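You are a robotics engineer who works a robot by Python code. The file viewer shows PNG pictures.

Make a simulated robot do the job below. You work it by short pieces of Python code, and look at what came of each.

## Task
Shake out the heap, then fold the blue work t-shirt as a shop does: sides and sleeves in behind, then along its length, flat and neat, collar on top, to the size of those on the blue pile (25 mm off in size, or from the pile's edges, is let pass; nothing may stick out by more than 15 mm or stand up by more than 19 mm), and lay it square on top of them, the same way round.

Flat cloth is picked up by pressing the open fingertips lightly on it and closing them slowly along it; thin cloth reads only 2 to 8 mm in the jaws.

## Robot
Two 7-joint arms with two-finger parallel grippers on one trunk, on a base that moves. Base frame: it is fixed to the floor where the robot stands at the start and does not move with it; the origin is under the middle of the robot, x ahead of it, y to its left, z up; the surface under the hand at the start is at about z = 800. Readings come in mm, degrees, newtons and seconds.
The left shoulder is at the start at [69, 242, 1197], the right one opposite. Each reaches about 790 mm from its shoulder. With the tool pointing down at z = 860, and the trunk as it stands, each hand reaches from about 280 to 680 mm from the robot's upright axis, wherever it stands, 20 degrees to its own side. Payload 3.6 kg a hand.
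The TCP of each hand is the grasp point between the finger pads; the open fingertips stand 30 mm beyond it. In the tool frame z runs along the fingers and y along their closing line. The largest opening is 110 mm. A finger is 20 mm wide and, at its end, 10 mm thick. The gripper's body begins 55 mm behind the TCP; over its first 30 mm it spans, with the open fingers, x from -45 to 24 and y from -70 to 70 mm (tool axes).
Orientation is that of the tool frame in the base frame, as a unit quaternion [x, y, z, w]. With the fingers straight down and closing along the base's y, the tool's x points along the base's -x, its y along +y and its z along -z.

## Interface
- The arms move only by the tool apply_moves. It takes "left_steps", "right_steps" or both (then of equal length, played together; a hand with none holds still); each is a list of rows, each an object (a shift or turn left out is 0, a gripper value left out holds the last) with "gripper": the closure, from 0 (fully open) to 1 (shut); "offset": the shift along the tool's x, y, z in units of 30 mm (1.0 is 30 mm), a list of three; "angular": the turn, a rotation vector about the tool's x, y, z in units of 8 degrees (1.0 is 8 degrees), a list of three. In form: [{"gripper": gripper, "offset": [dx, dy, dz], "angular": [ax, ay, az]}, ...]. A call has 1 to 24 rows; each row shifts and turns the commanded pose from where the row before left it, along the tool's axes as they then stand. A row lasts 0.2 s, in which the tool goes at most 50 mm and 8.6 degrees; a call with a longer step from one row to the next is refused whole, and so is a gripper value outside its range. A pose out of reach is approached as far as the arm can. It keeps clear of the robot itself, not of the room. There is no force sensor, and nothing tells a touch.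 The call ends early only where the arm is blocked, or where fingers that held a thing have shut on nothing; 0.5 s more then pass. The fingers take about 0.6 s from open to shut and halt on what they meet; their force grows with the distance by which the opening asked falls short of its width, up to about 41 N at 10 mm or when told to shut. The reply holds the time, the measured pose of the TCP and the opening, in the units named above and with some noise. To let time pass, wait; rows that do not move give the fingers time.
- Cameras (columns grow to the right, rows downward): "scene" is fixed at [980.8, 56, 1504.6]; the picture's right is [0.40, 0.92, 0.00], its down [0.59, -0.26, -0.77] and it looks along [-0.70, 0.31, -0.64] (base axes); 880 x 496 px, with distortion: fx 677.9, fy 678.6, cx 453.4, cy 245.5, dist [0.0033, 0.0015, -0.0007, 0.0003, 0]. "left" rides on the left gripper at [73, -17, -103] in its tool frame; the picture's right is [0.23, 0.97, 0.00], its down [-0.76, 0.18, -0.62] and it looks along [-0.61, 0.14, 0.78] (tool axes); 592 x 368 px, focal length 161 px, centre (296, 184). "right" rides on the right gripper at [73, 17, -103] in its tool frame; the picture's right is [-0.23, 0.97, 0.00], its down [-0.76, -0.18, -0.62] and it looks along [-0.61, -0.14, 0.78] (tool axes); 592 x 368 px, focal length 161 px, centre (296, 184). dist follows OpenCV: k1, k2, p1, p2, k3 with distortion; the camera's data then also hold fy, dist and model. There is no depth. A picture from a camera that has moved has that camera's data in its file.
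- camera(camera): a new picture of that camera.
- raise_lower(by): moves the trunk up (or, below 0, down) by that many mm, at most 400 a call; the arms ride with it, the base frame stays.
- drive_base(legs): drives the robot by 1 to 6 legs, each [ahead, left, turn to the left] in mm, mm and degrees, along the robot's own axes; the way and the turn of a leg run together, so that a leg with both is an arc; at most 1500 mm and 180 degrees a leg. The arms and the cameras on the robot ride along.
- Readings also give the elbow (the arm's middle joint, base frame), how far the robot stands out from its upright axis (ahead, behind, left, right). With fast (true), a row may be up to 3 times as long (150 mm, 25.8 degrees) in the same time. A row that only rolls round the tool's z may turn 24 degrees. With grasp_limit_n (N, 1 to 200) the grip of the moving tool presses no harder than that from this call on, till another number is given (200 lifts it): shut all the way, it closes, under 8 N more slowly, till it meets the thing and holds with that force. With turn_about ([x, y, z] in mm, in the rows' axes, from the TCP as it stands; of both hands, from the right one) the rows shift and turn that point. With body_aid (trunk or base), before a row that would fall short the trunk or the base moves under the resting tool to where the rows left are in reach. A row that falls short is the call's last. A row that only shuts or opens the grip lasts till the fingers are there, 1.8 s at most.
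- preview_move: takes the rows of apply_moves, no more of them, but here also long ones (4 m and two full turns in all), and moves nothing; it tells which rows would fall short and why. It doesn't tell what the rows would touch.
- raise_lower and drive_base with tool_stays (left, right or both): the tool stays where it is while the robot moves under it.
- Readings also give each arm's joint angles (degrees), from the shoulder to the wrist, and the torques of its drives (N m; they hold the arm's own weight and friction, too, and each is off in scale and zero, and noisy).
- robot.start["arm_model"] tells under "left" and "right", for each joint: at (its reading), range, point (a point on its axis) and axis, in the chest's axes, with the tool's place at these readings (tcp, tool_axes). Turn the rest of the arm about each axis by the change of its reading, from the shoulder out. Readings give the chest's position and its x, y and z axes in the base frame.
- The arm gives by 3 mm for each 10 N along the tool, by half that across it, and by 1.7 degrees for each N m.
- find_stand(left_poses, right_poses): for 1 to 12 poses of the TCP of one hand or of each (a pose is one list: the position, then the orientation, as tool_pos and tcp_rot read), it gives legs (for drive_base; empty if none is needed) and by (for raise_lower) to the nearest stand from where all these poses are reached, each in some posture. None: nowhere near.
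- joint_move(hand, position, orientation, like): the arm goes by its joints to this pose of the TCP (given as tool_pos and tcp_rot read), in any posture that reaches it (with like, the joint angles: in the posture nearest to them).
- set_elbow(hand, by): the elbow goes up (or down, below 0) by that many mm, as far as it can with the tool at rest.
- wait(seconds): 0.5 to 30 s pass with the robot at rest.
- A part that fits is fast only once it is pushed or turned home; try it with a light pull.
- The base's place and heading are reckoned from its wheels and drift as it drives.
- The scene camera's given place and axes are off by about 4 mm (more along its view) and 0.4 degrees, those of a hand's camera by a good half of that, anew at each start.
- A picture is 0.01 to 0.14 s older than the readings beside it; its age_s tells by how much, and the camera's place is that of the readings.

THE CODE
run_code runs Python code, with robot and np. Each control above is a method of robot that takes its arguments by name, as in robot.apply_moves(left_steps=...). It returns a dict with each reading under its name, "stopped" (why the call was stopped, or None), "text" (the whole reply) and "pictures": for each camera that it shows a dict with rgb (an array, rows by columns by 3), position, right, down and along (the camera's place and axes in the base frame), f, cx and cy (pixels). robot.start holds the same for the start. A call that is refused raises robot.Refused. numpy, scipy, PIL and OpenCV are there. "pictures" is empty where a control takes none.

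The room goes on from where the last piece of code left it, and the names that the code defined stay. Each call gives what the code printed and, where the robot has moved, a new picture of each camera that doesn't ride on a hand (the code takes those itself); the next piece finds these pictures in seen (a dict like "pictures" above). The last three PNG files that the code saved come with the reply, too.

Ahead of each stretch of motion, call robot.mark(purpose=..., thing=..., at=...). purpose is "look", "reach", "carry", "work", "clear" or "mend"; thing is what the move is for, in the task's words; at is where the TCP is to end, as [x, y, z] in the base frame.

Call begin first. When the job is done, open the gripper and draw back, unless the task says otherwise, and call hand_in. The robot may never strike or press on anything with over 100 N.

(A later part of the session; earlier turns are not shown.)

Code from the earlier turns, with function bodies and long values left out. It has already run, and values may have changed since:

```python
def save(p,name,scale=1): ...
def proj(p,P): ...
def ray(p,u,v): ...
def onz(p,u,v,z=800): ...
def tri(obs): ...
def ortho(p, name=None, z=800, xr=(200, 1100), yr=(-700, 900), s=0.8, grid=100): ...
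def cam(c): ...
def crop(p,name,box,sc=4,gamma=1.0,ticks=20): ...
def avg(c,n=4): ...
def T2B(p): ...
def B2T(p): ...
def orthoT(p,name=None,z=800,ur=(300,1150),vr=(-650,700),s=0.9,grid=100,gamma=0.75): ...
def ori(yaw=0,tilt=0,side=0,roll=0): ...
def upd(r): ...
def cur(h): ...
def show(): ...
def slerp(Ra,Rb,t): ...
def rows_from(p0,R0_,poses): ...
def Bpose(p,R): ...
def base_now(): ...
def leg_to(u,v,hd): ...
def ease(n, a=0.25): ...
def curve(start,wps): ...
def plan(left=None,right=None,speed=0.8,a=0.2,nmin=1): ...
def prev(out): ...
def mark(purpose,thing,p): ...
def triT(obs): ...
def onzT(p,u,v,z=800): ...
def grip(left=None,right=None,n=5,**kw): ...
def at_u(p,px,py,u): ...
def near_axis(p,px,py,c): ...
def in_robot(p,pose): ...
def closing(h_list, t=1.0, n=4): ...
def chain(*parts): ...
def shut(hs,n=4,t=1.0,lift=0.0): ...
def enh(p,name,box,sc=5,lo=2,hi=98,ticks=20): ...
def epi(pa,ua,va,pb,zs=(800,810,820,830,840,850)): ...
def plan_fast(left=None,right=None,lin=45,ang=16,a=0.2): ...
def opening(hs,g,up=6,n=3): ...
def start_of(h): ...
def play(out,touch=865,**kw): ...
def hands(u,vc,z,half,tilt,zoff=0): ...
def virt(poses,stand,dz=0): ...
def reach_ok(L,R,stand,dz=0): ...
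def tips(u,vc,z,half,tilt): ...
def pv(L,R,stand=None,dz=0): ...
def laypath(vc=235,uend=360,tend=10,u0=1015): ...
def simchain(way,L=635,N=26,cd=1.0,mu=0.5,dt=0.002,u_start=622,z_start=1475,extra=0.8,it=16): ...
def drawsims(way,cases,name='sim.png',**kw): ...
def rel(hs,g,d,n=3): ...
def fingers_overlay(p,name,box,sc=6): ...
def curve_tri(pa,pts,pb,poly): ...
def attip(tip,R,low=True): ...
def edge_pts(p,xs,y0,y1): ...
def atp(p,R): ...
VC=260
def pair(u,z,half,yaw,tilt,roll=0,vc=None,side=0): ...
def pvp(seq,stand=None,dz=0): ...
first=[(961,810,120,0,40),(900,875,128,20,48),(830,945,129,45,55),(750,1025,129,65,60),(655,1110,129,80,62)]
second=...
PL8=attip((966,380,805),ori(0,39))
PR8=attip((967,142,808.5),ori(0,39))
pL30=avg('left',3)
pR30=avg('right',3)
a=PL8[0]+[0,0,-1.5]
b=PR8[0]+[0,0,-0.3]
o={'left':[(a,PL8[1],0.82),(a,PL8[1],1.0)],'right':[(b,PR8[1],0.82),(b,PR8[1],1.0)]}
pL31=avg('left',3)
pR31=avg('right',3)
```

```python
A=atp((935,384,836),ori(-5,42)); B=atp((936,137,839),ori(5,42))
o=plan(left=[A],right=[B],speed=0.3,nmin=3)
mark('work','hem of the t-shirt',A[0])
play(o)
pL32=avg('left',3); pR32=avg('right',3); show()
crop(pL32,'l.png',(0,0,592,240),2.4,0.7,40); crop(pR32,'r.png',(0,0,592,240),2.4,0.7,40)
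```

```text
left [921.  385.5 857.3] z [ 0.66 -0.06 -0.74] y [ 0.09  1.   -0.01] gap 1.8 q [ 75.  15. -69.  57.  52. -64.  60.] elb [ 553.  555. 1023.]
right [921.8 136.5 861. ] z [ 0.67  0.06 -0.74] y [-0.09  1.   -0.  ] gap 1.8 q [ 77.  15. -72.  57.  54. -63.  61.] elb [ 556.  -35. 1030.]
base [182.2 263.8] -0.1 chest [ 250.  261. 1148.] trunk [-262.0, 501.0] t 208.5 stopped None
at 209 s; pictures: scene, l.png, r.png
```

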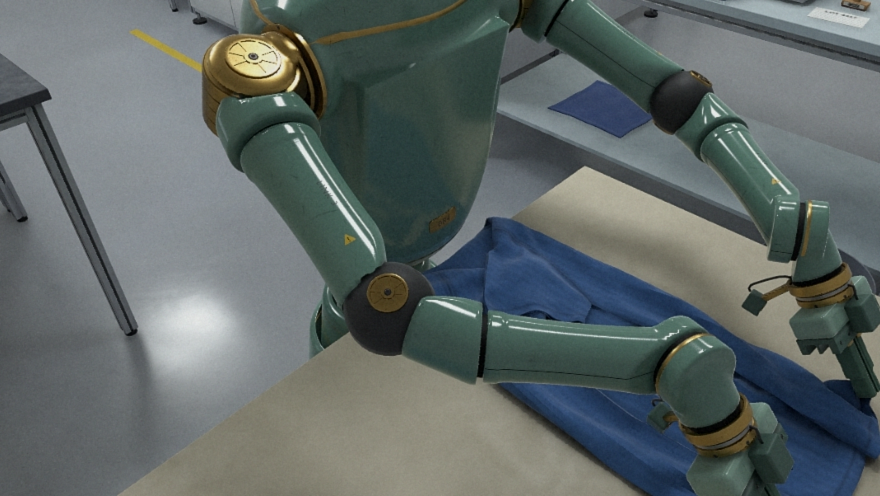

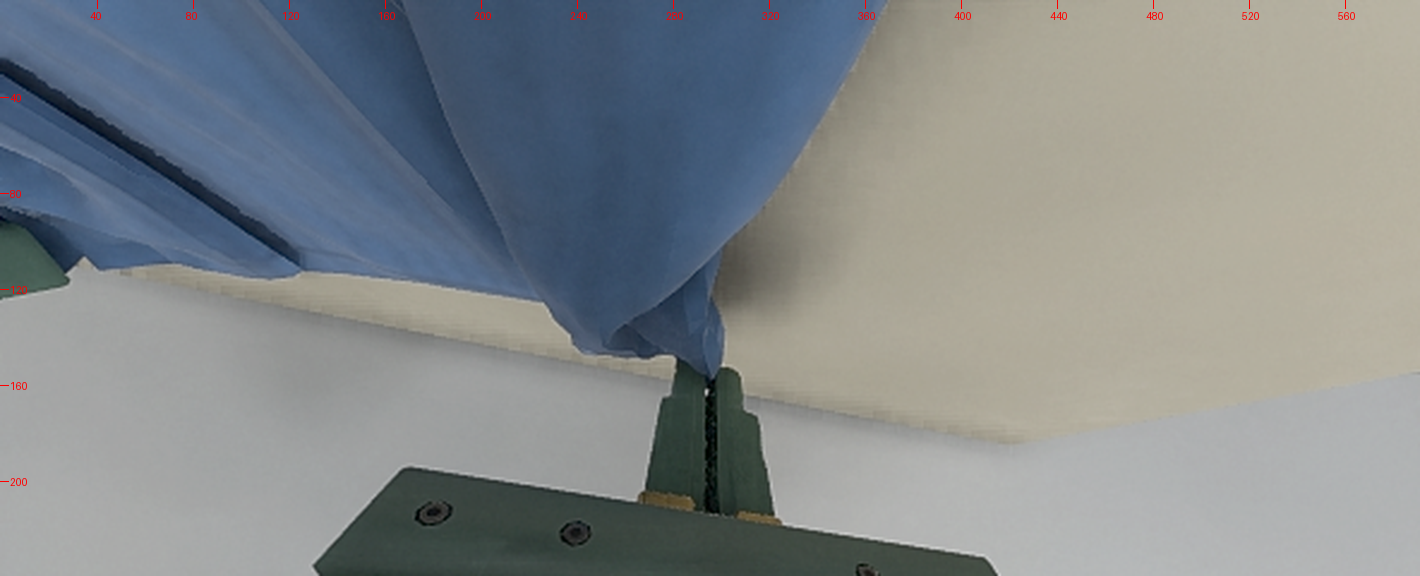

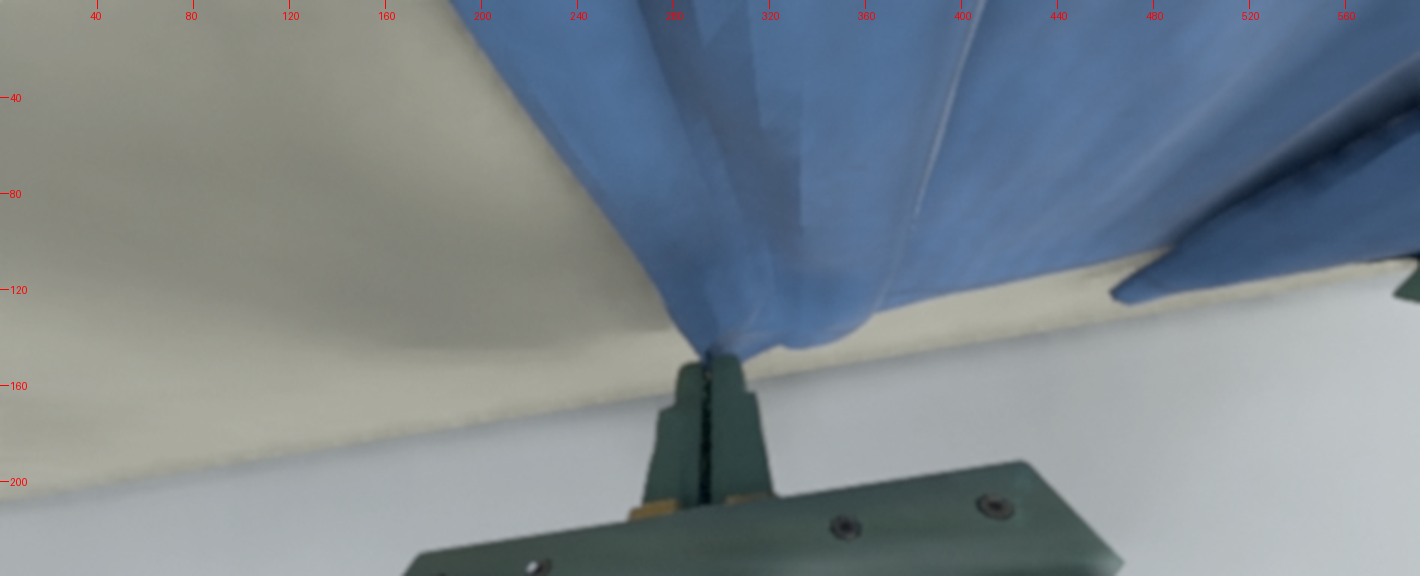

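```python
for z in (804,810,816,822,828):
    print(z,[onzT(pL32,x,y,z)[:2] for x,y in((128,113),(175,118),(222,125))],[onzT(pR32,x,y,z+2)[:2] for x,y in((368,129),(425,114.5),(482,104))])
crop(pL32,'l.png',(180,60,380,200),6,0.6,20); crop(pR32,'r.png',(220,60,420,200),6,0.6,20)
```

```text
804 [array([981.3, 185.8]), array([971.3, 244.8]), array([966.6, 298. ])] [array([981.4, 225. ]), array([970.7, 282.6]), array([970.3, 341. ])]
810 [array([967.7, 200. ]), array([958.5, 254.6]), array([954.2, 304. ])] [array([968.2, 219. ]), array([958.3, 272.5]), array([957.9, 326.7])]
816 [array([954.2, 214.1]), array([945.7, 264.5]), array([941.7, 309.9])] [array([955.1, 213.1]), array([945.9, 262.4]), array([945.6, 312.4])]
822 [array([940.7, 228.3]), array([932.9, 274.3]), array([929.2, 315.9])] [array([941.9, 207.1]), array([933.5, 252.3]), array([933.2, 298.1])]
828 [array([927.1, 242.5]), array([920.1, 284.2]), array([916.8, 321.8])] [array([928.8, 201.2]), array([921.2, 242.2]), array([920.9, 283.8])]
at 209 s; pictures: l.png, r.png
```

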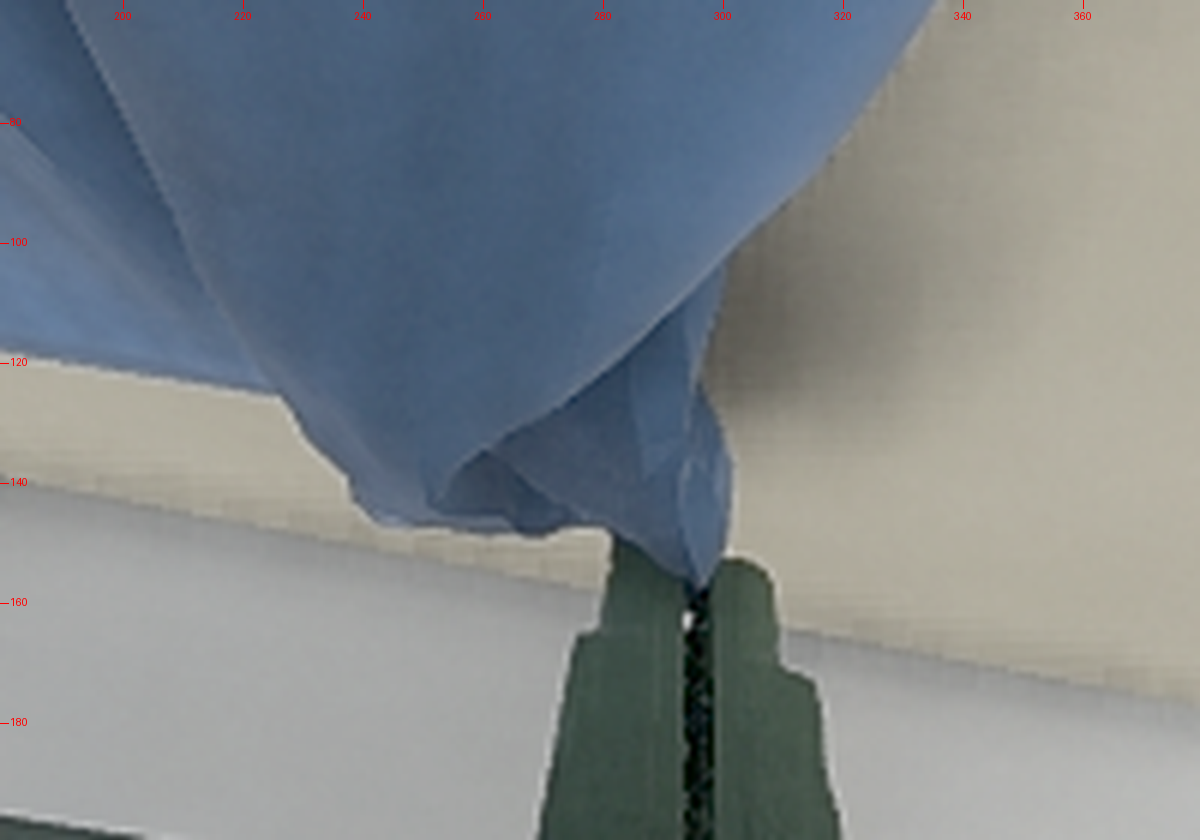

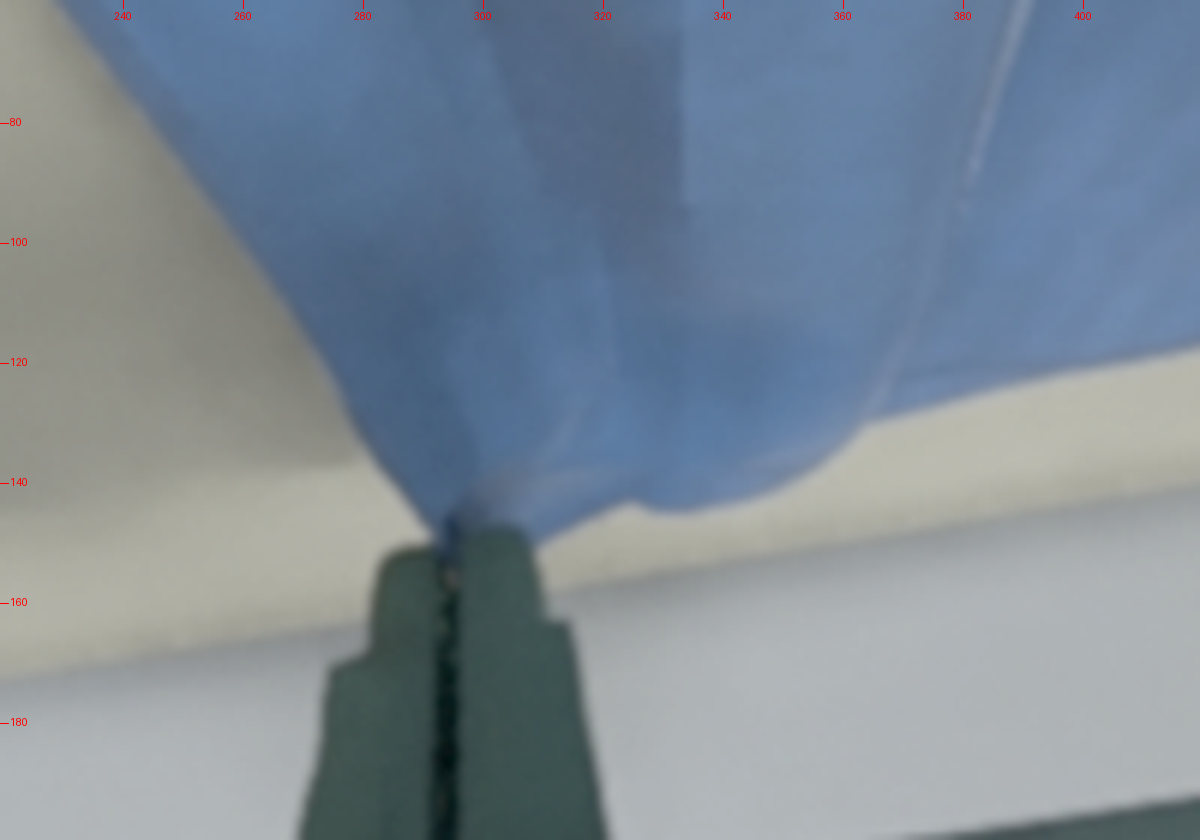

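```python
VC=260
s1=[(885,890,127,24,50),(825,952,128,45,55)]
P=[pair(*s) for s in s1]
o=plan(left=[p[0] for p in P],right=[p[1] for p in P],speed=0.7)
print(len(o['left']),prev(o))
mark('work','hem of the t-shirt',P[-1][0][0])
play(o)
pL33=avg('left',3); pR33=avg('right',3); pS33=avg('scene',3); show()
crop(pL33,'l.png',(0,0,592,300),2.4,0.7,40); crop(pR33,'r.png',(0,0,592,300),2.4,0.7,40)
crop(pS33,'s.png',(380,120,880,496),2.8,0.7,20)
```

```text
8 every row is in reach
left [811.4 400.5 970.1] z [ 0.58 -0.58 -0.58] y [ 0.71  0.71 -0.  ] gap 1.8 q [ 77.  46. -70.  98.  83. -47.  18.] elb [ 491.  707. 1061.]
right [811.5 119.5 973.1] z [ 0.58  0.58 -0.57] y [-0.71  0.71 -0.  ] gap 1.8 q [ 78.  46. -70.  99.  82. -46.  18.] elb [ 489. -189. 1063.]
base [182.2 263.8] -0.1 chest [ 250.  261. 1148.] trunk [-262.0, 501.0] t 210.7 stopped None
at 211 s; pictures: scene, l.png, r.png, s.png
```

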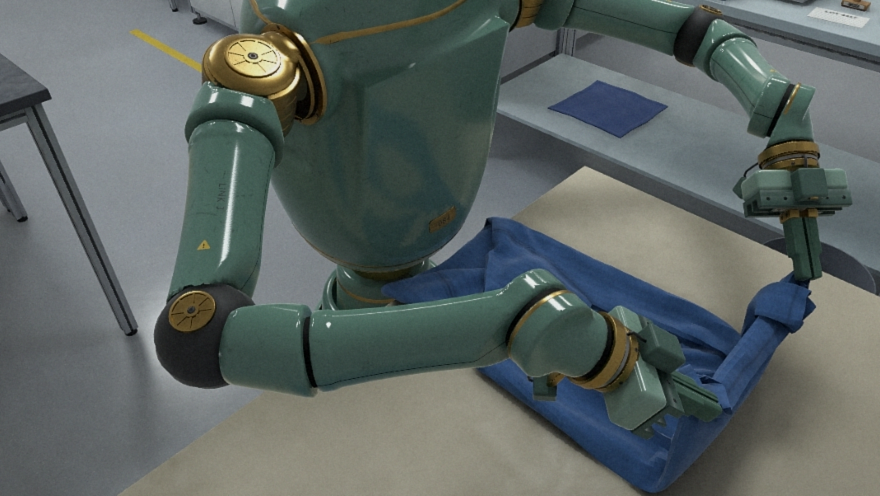

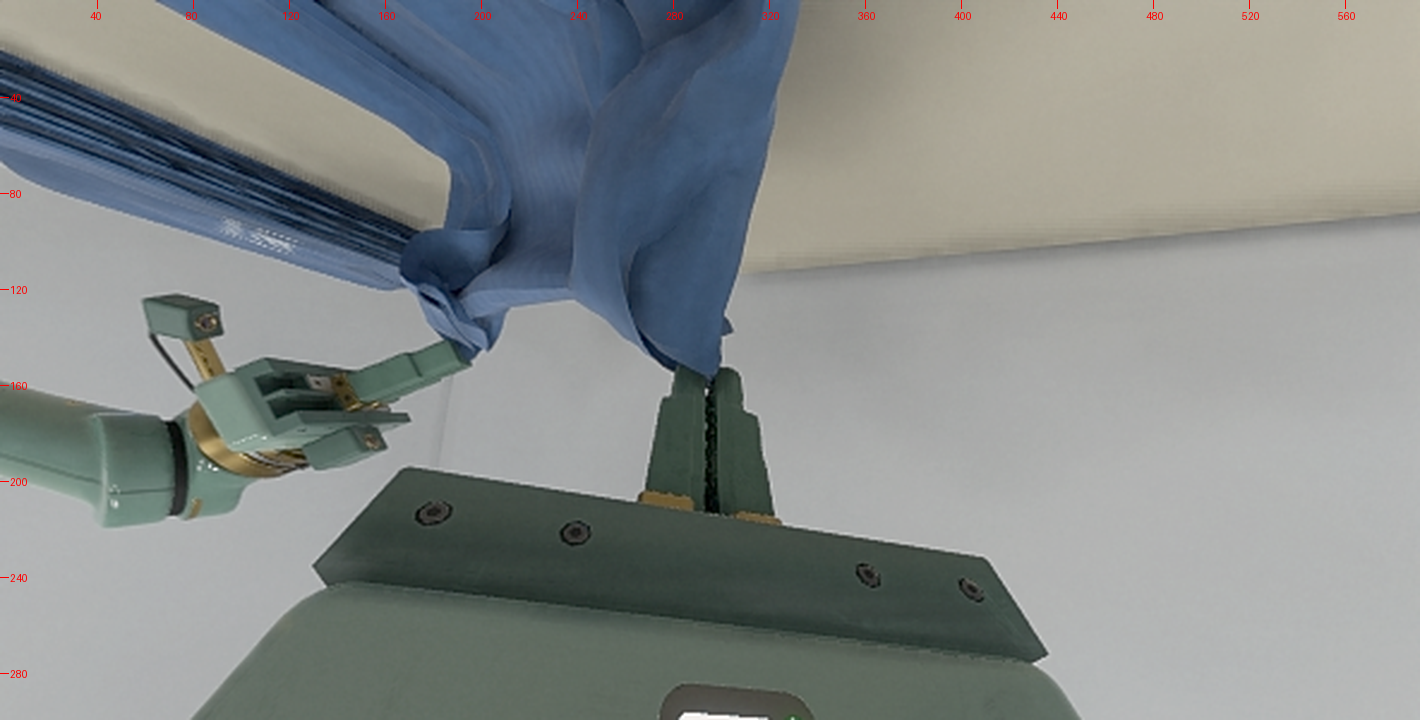

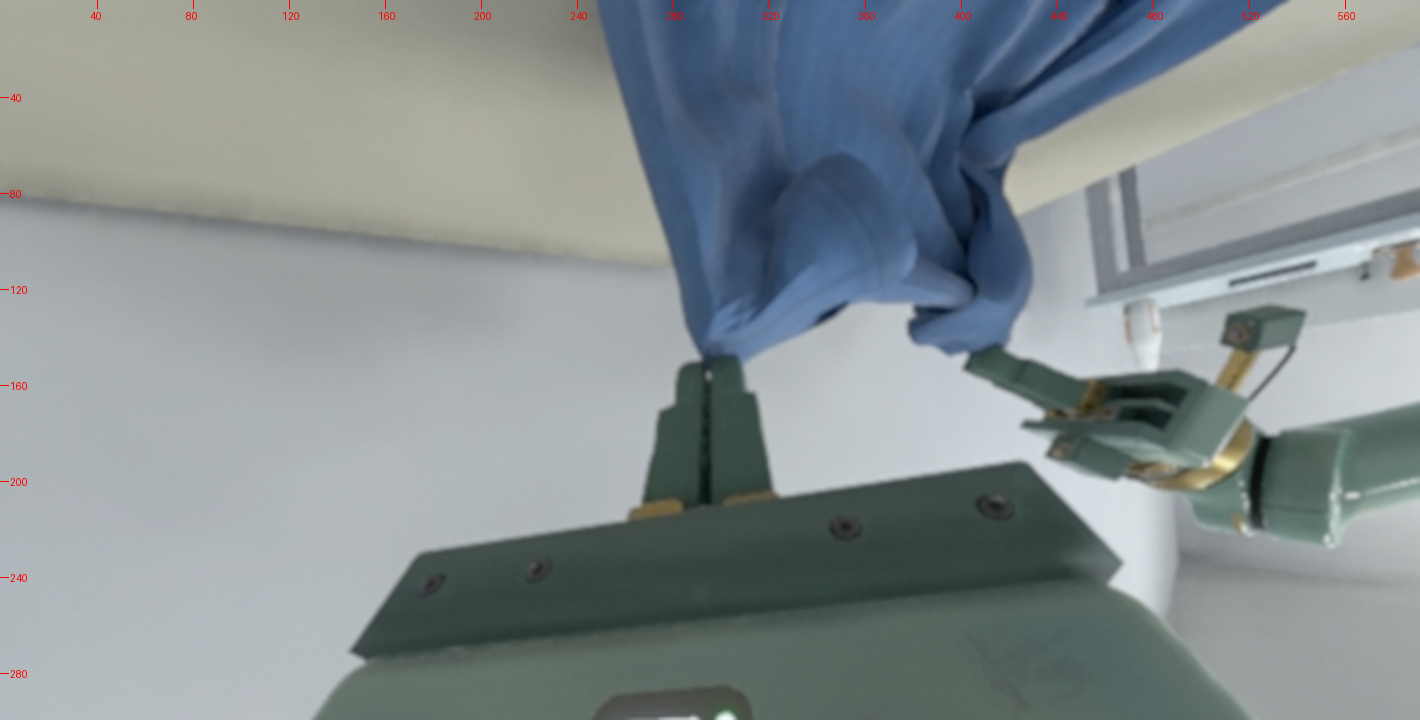

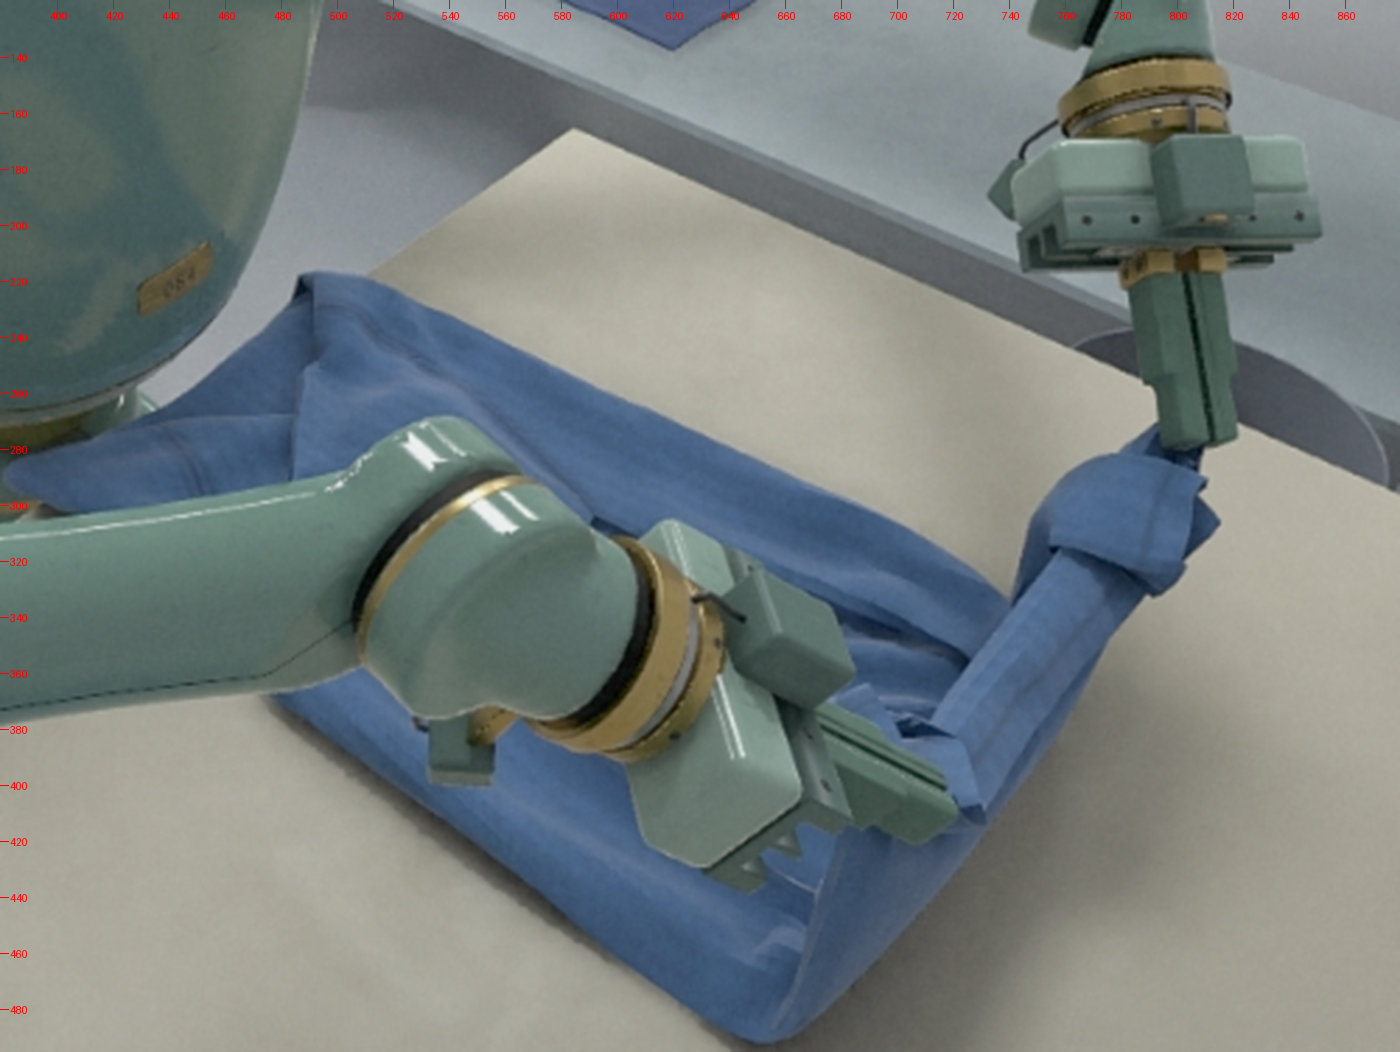

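```python
crop(pL33,'l.png',(150,0,350,170),6.5,0.6,20); crop(pR33,'r.png',(250,0,450,170),6.5,0.6,20)
crop(pS33,'s.png',(630,250,850,496),4.6,0.6,20)
print(B2T(pL33['position']),B2T(pR33['position']))
```

```text
[710.20771551 478.08518622 970.23333333] [711.56659321  42.14882477 972.        ]
at 211 s; pictures: l.png, r.png, s.png
```

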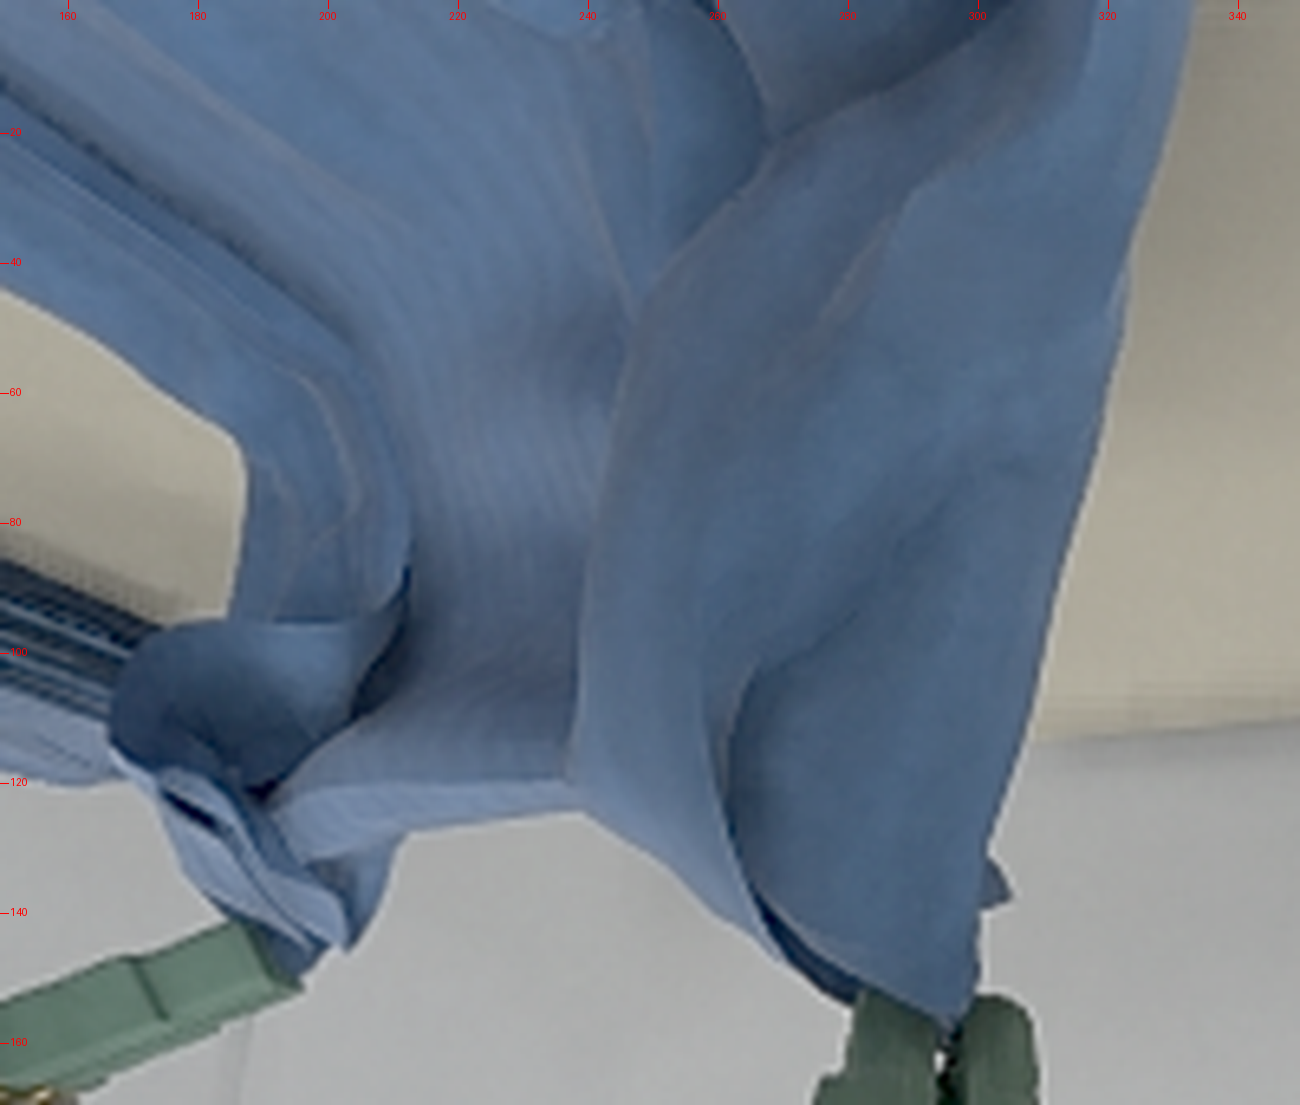

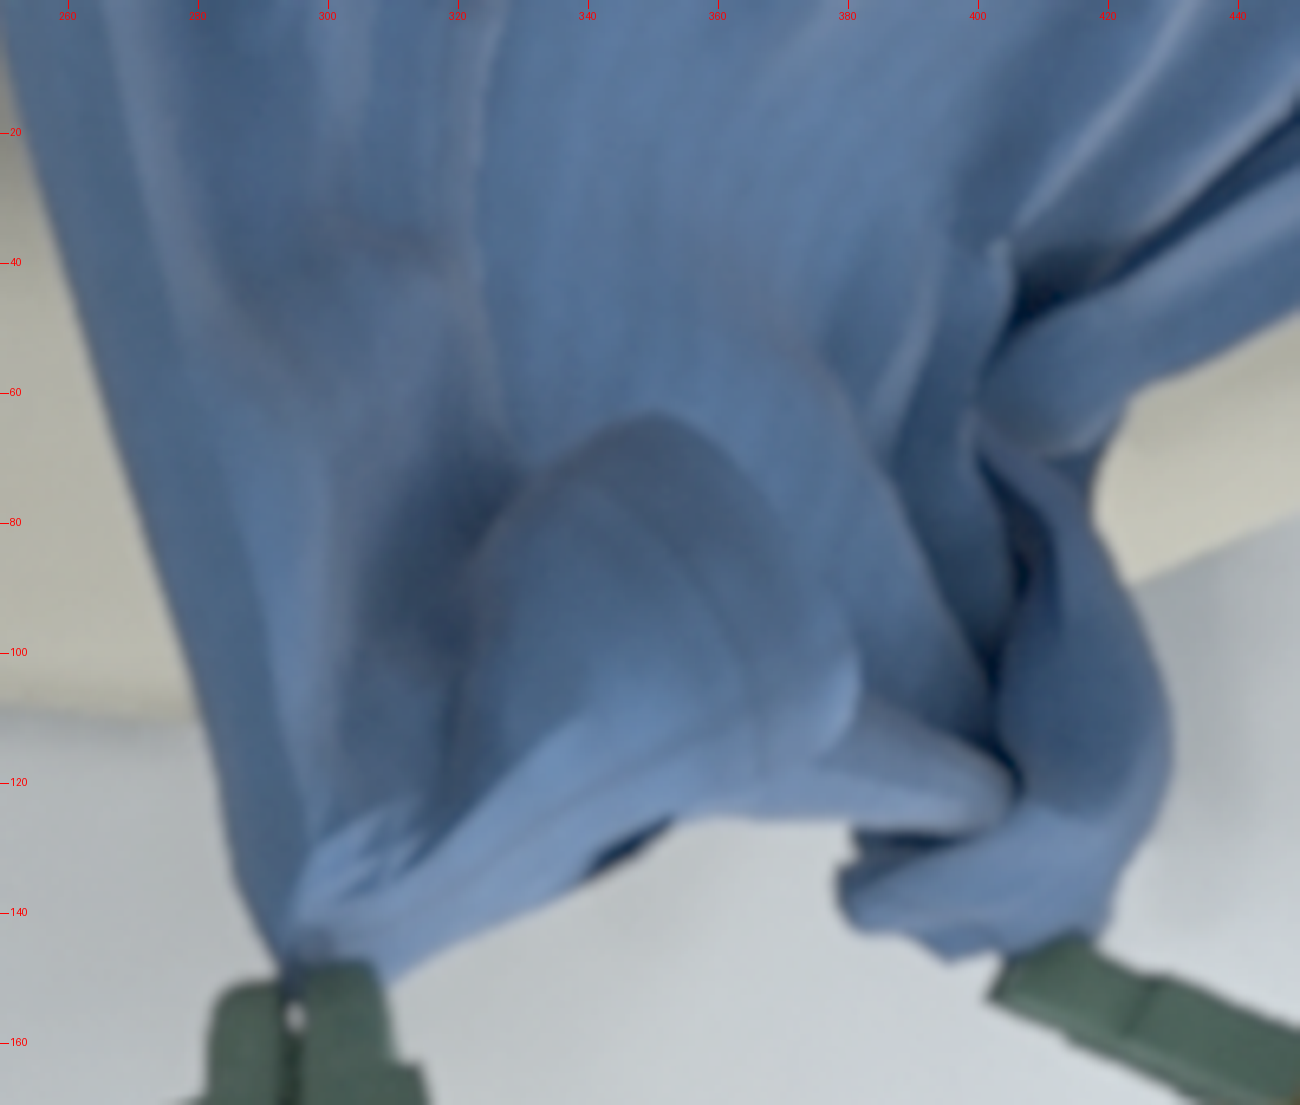

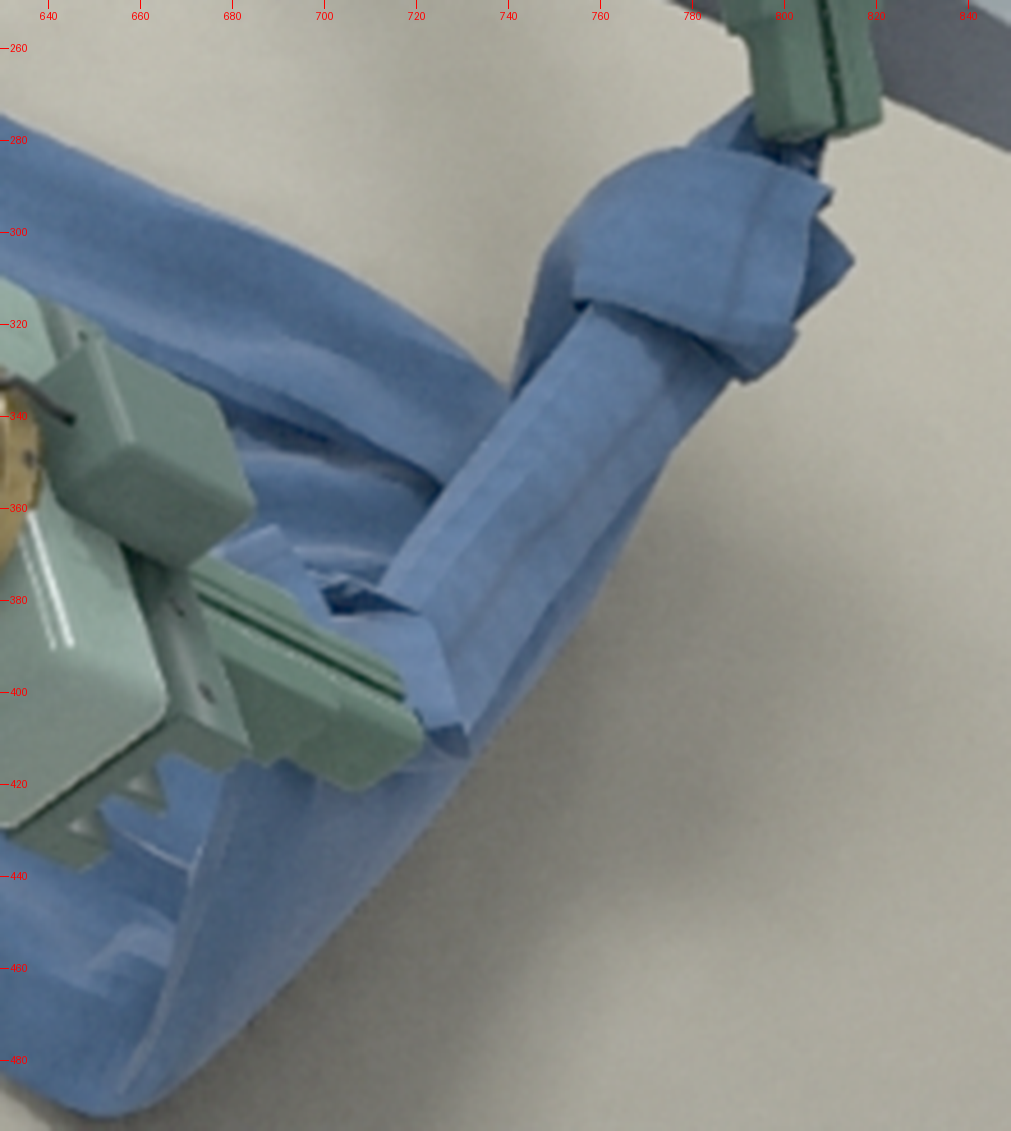

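```python
print('top mid',triT([(pS33,738,352),(pL33,222,121),(pR33,385,121)]))
print('hem edge',triT([(pS33,765,368),(pL33,228,125)]))
print('right dogear',triT([(pS33,688,365),(pR33,381,105)]),triT([(pL33,167,108),(pR33,351,63)]))
print('right base',onzT(pS33,652,491,812),onzT(pS33,668,487,825))
print('shoulders',onzT(pS33,382,287,805),onzT(pS33,491,217,805),onzT(pS33,485,224,805))
orthoT(pS33,'s.png',z=808,ur=(300,900),vr=(20,480),s=2,grid=50)
```

```text
top mid (array([808.1, 267.2, 919.4]), array([6.4, 3.2, 7.2]))
hem edge (array([835.9, 252.7, 918.3]), array([7.7, 7.7]))
right dogear (array([778.2, 200.4, 923.3]), array([1.4, 1.4])) (array([777.2, 157.6, 902.6]), array([3.4, 3.4]))
right base [810.5 110.  812. ] [822.9 117.8 825. ]
shoulders [342.1 131.6 805. ] [349.5 373.3 805. ] [354.7 352.  805. ]
at 211 s; pictures: s.png
```

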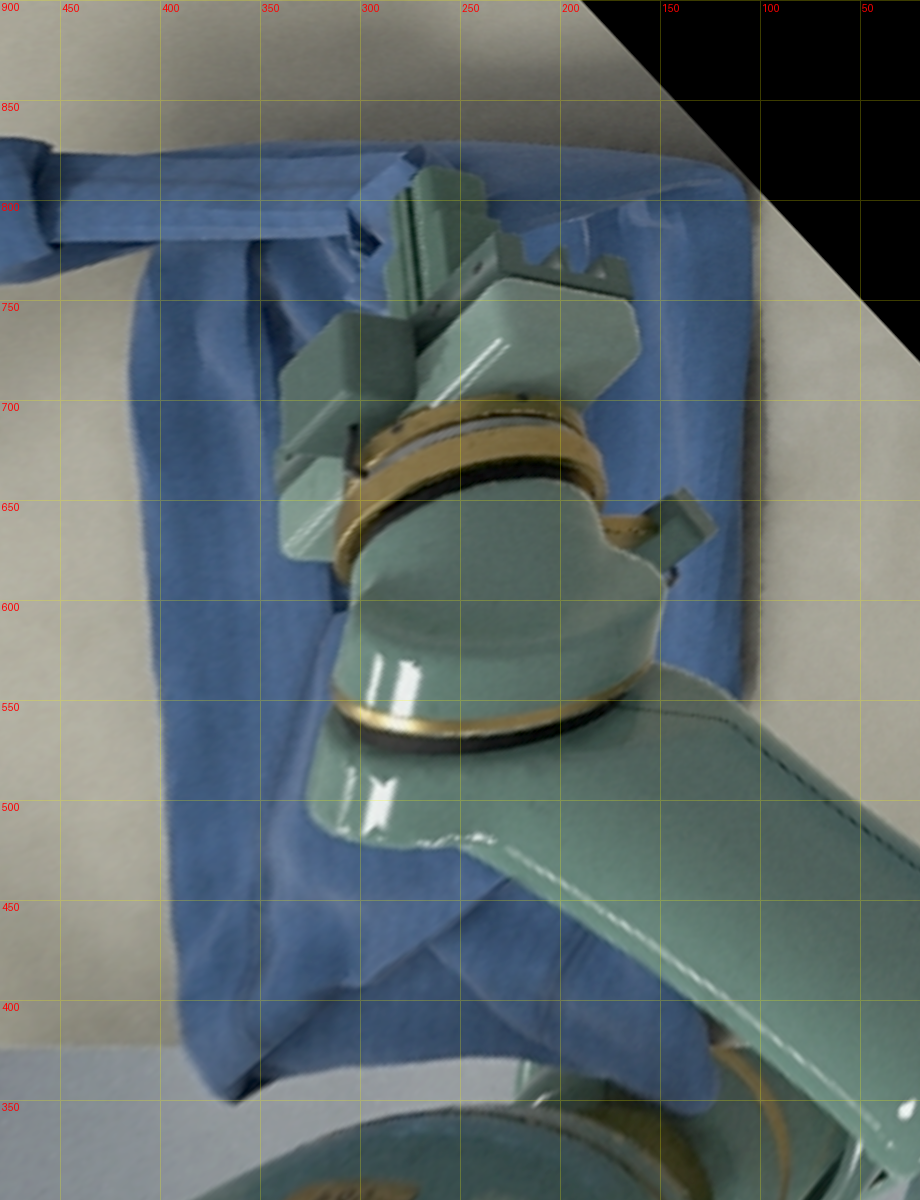

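```python
s1=[(880,910,131,28,50),(925,862,133,12,44),(947,832,133,4,41),(956,815,132,0,39)]
P=[pair(*s) for s in s1]
o=plan(left=[p[0] for p in P],right=[p[1] for p in P],speed=0.6)
print(len(o['left']),prev(o))
mark('mend','hem of the t-shirt',P[-1][0][0])
play(o)
pL34=avg('left',3); pR34=avg('right',3); pS34=avg('scene',3); show()
crop(pL34,'l.png',(0,0,592,240),2.4,0.7,40); crop(pR34,'r.png',(0,0,592,240),2.4,0.7,40)
crop(pS34,'s.png',(380,190,880,496),2.8,0.7,20)
```

```text
10 every row is in reach
left [944.1 392.  837.2] z [ 0.63  0.   -0.78] y [0. 1. 0.] gap 1.8 q [ 79.   6. -71.  36.  55. -57.  55.] elb [ 562.  506. 1038.]
right [942.9 128.  839. ] z [ 0.63  0.   -0.78] y [-0.  1. -0.] gap 1.8 q [ 79.   7. -73.  38.  57. -58.  55.] elb [ 563.   10. 1040.]
base [182.1 263.9] -0.1 chest [ 250.  261. 1149.] trunk [-262.0, 501.0] t 213.8 stopped None
at 214 s; pictures: scene, l.png, r.png, s.png
```

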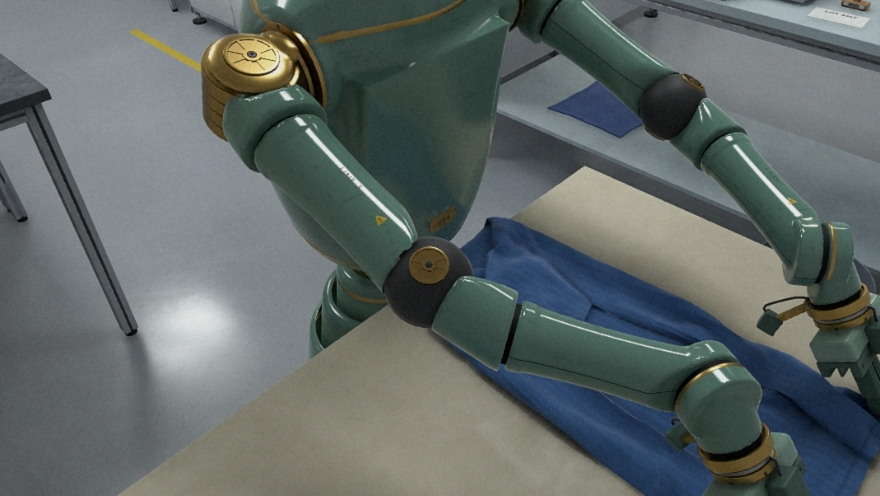

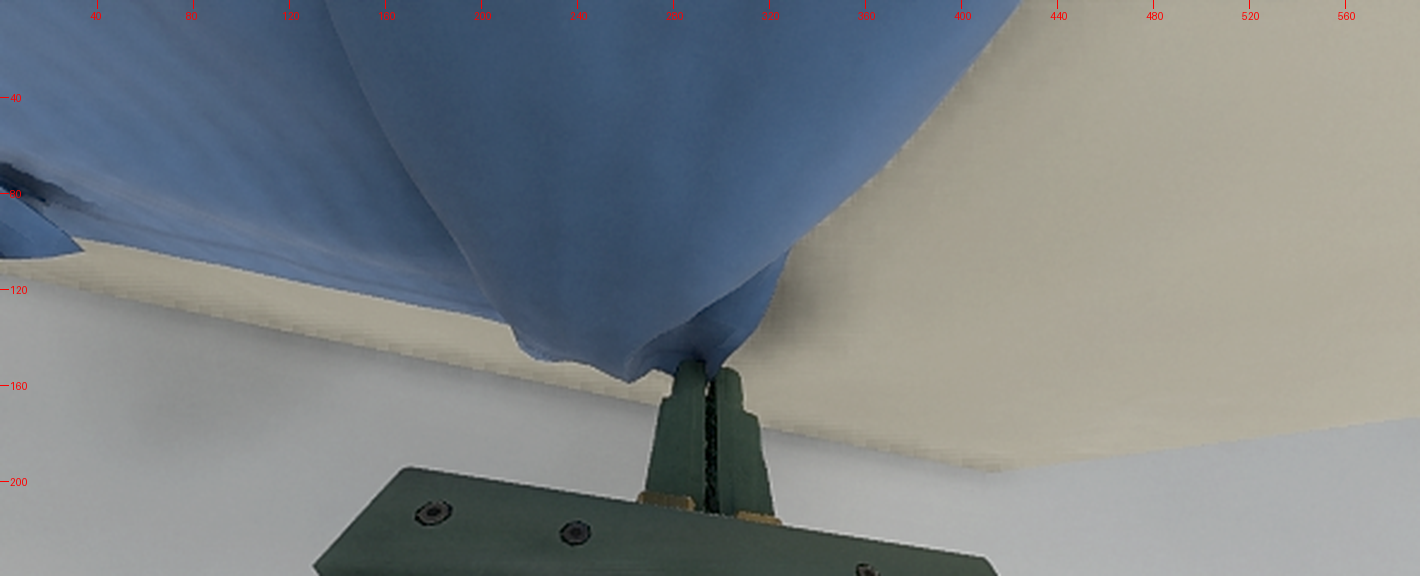

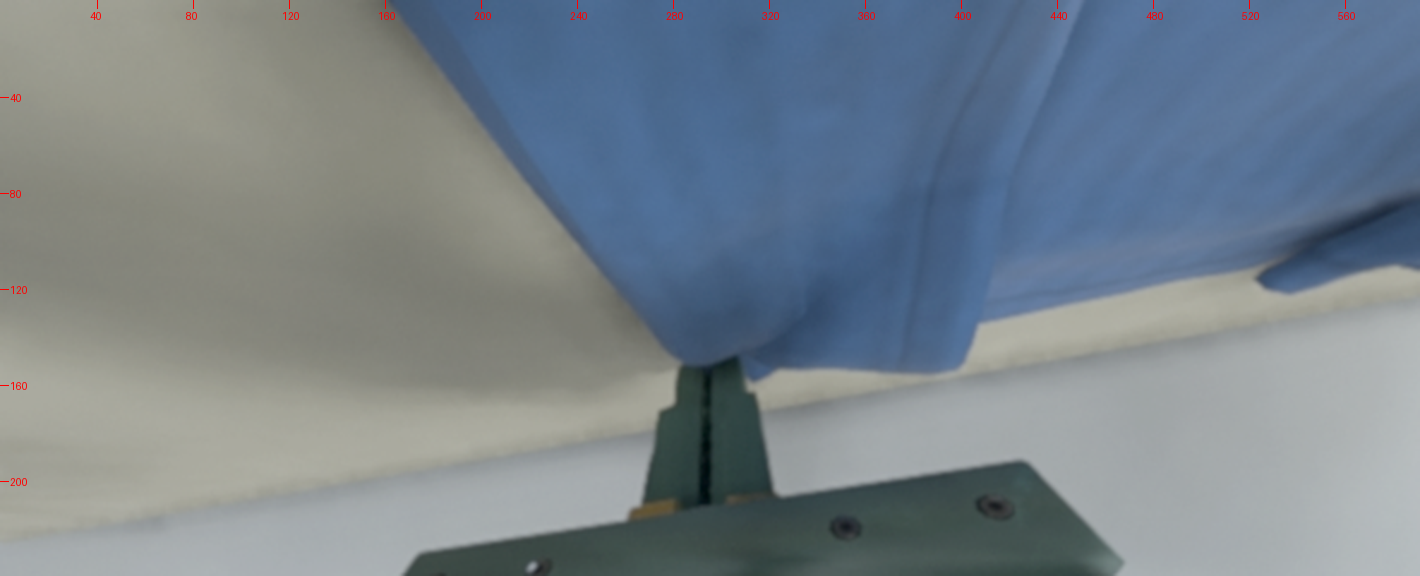

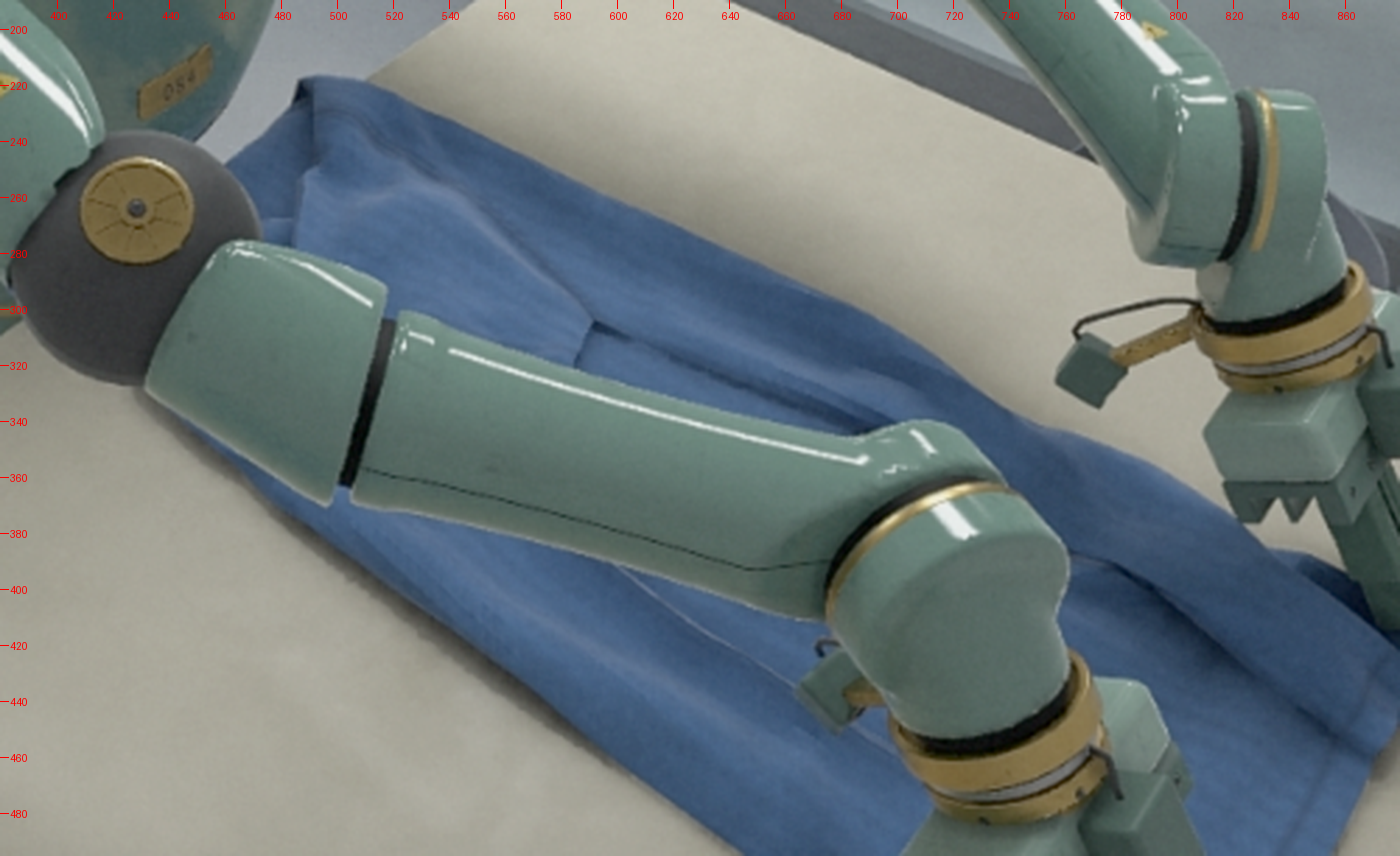

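```python
L0,R0_=start_of('left'),start_of('right')
PL9=(np.array([680,375,935.]),ori(0,12,-10)); PR9=(np.array([680,110,935.]),ori(0,12,10))
o=chain(lambda:rel(['left','right'],0.84,{'left':(0,1,4),'right':(0,-1,4)},2),
        lambda:plan(left=[(L0[0]+[-22,3,45],ori(0,38),0.8),(PL9[0],PL9[1],0.68)],right=[(R0_[0]+[-22,-3,45],ori(0,38),0.8),(PR9[0],PR9[1],0.68)],speed=0.85))
print(len(o['left']),prev(o))
mark('mend','sides of the t-shirt',PL9[0])
play(o)
pL35=avg('left',4); pR35=avg('right',4); pS35=avg('scene',4); show()
crop(pL35,'l.png',(0,0,592,240),2.4,0.7,40); crop(pR35,'r.png',(0,0,592,240),2.4,0.7,40)
orthoT(pS35,'s.png',z=808,ur=(320,1000),vr=(20,480),s=1.9,grid=50)
```

```text
11 every row is in reach
left [680.9 375.2 934.2] z [ 0.21 -0.17 -0.96] y [ 0.03  0.99 -0.17] gap 35.0 q [  81.   37.  -72.  112.  104. -107.  104.] elb [ 523.  667. 1065.]
right [679.6 110.1 936.1] z [ 0.2   0.17 -0.96] y [-0.04  0.99  0.17] gap 36.0 q [  81.   43.  -71.  114.  105. -105.   99.] elb [ 504. -173. 1073.]
base [182.2 263.8] -0.1 chest [ 250.  261. 1149.] trunk [-262.0, 501.0] t 216.6 stopped None
at 217 s; pictures: scene, l.png, r.png, s.png
```

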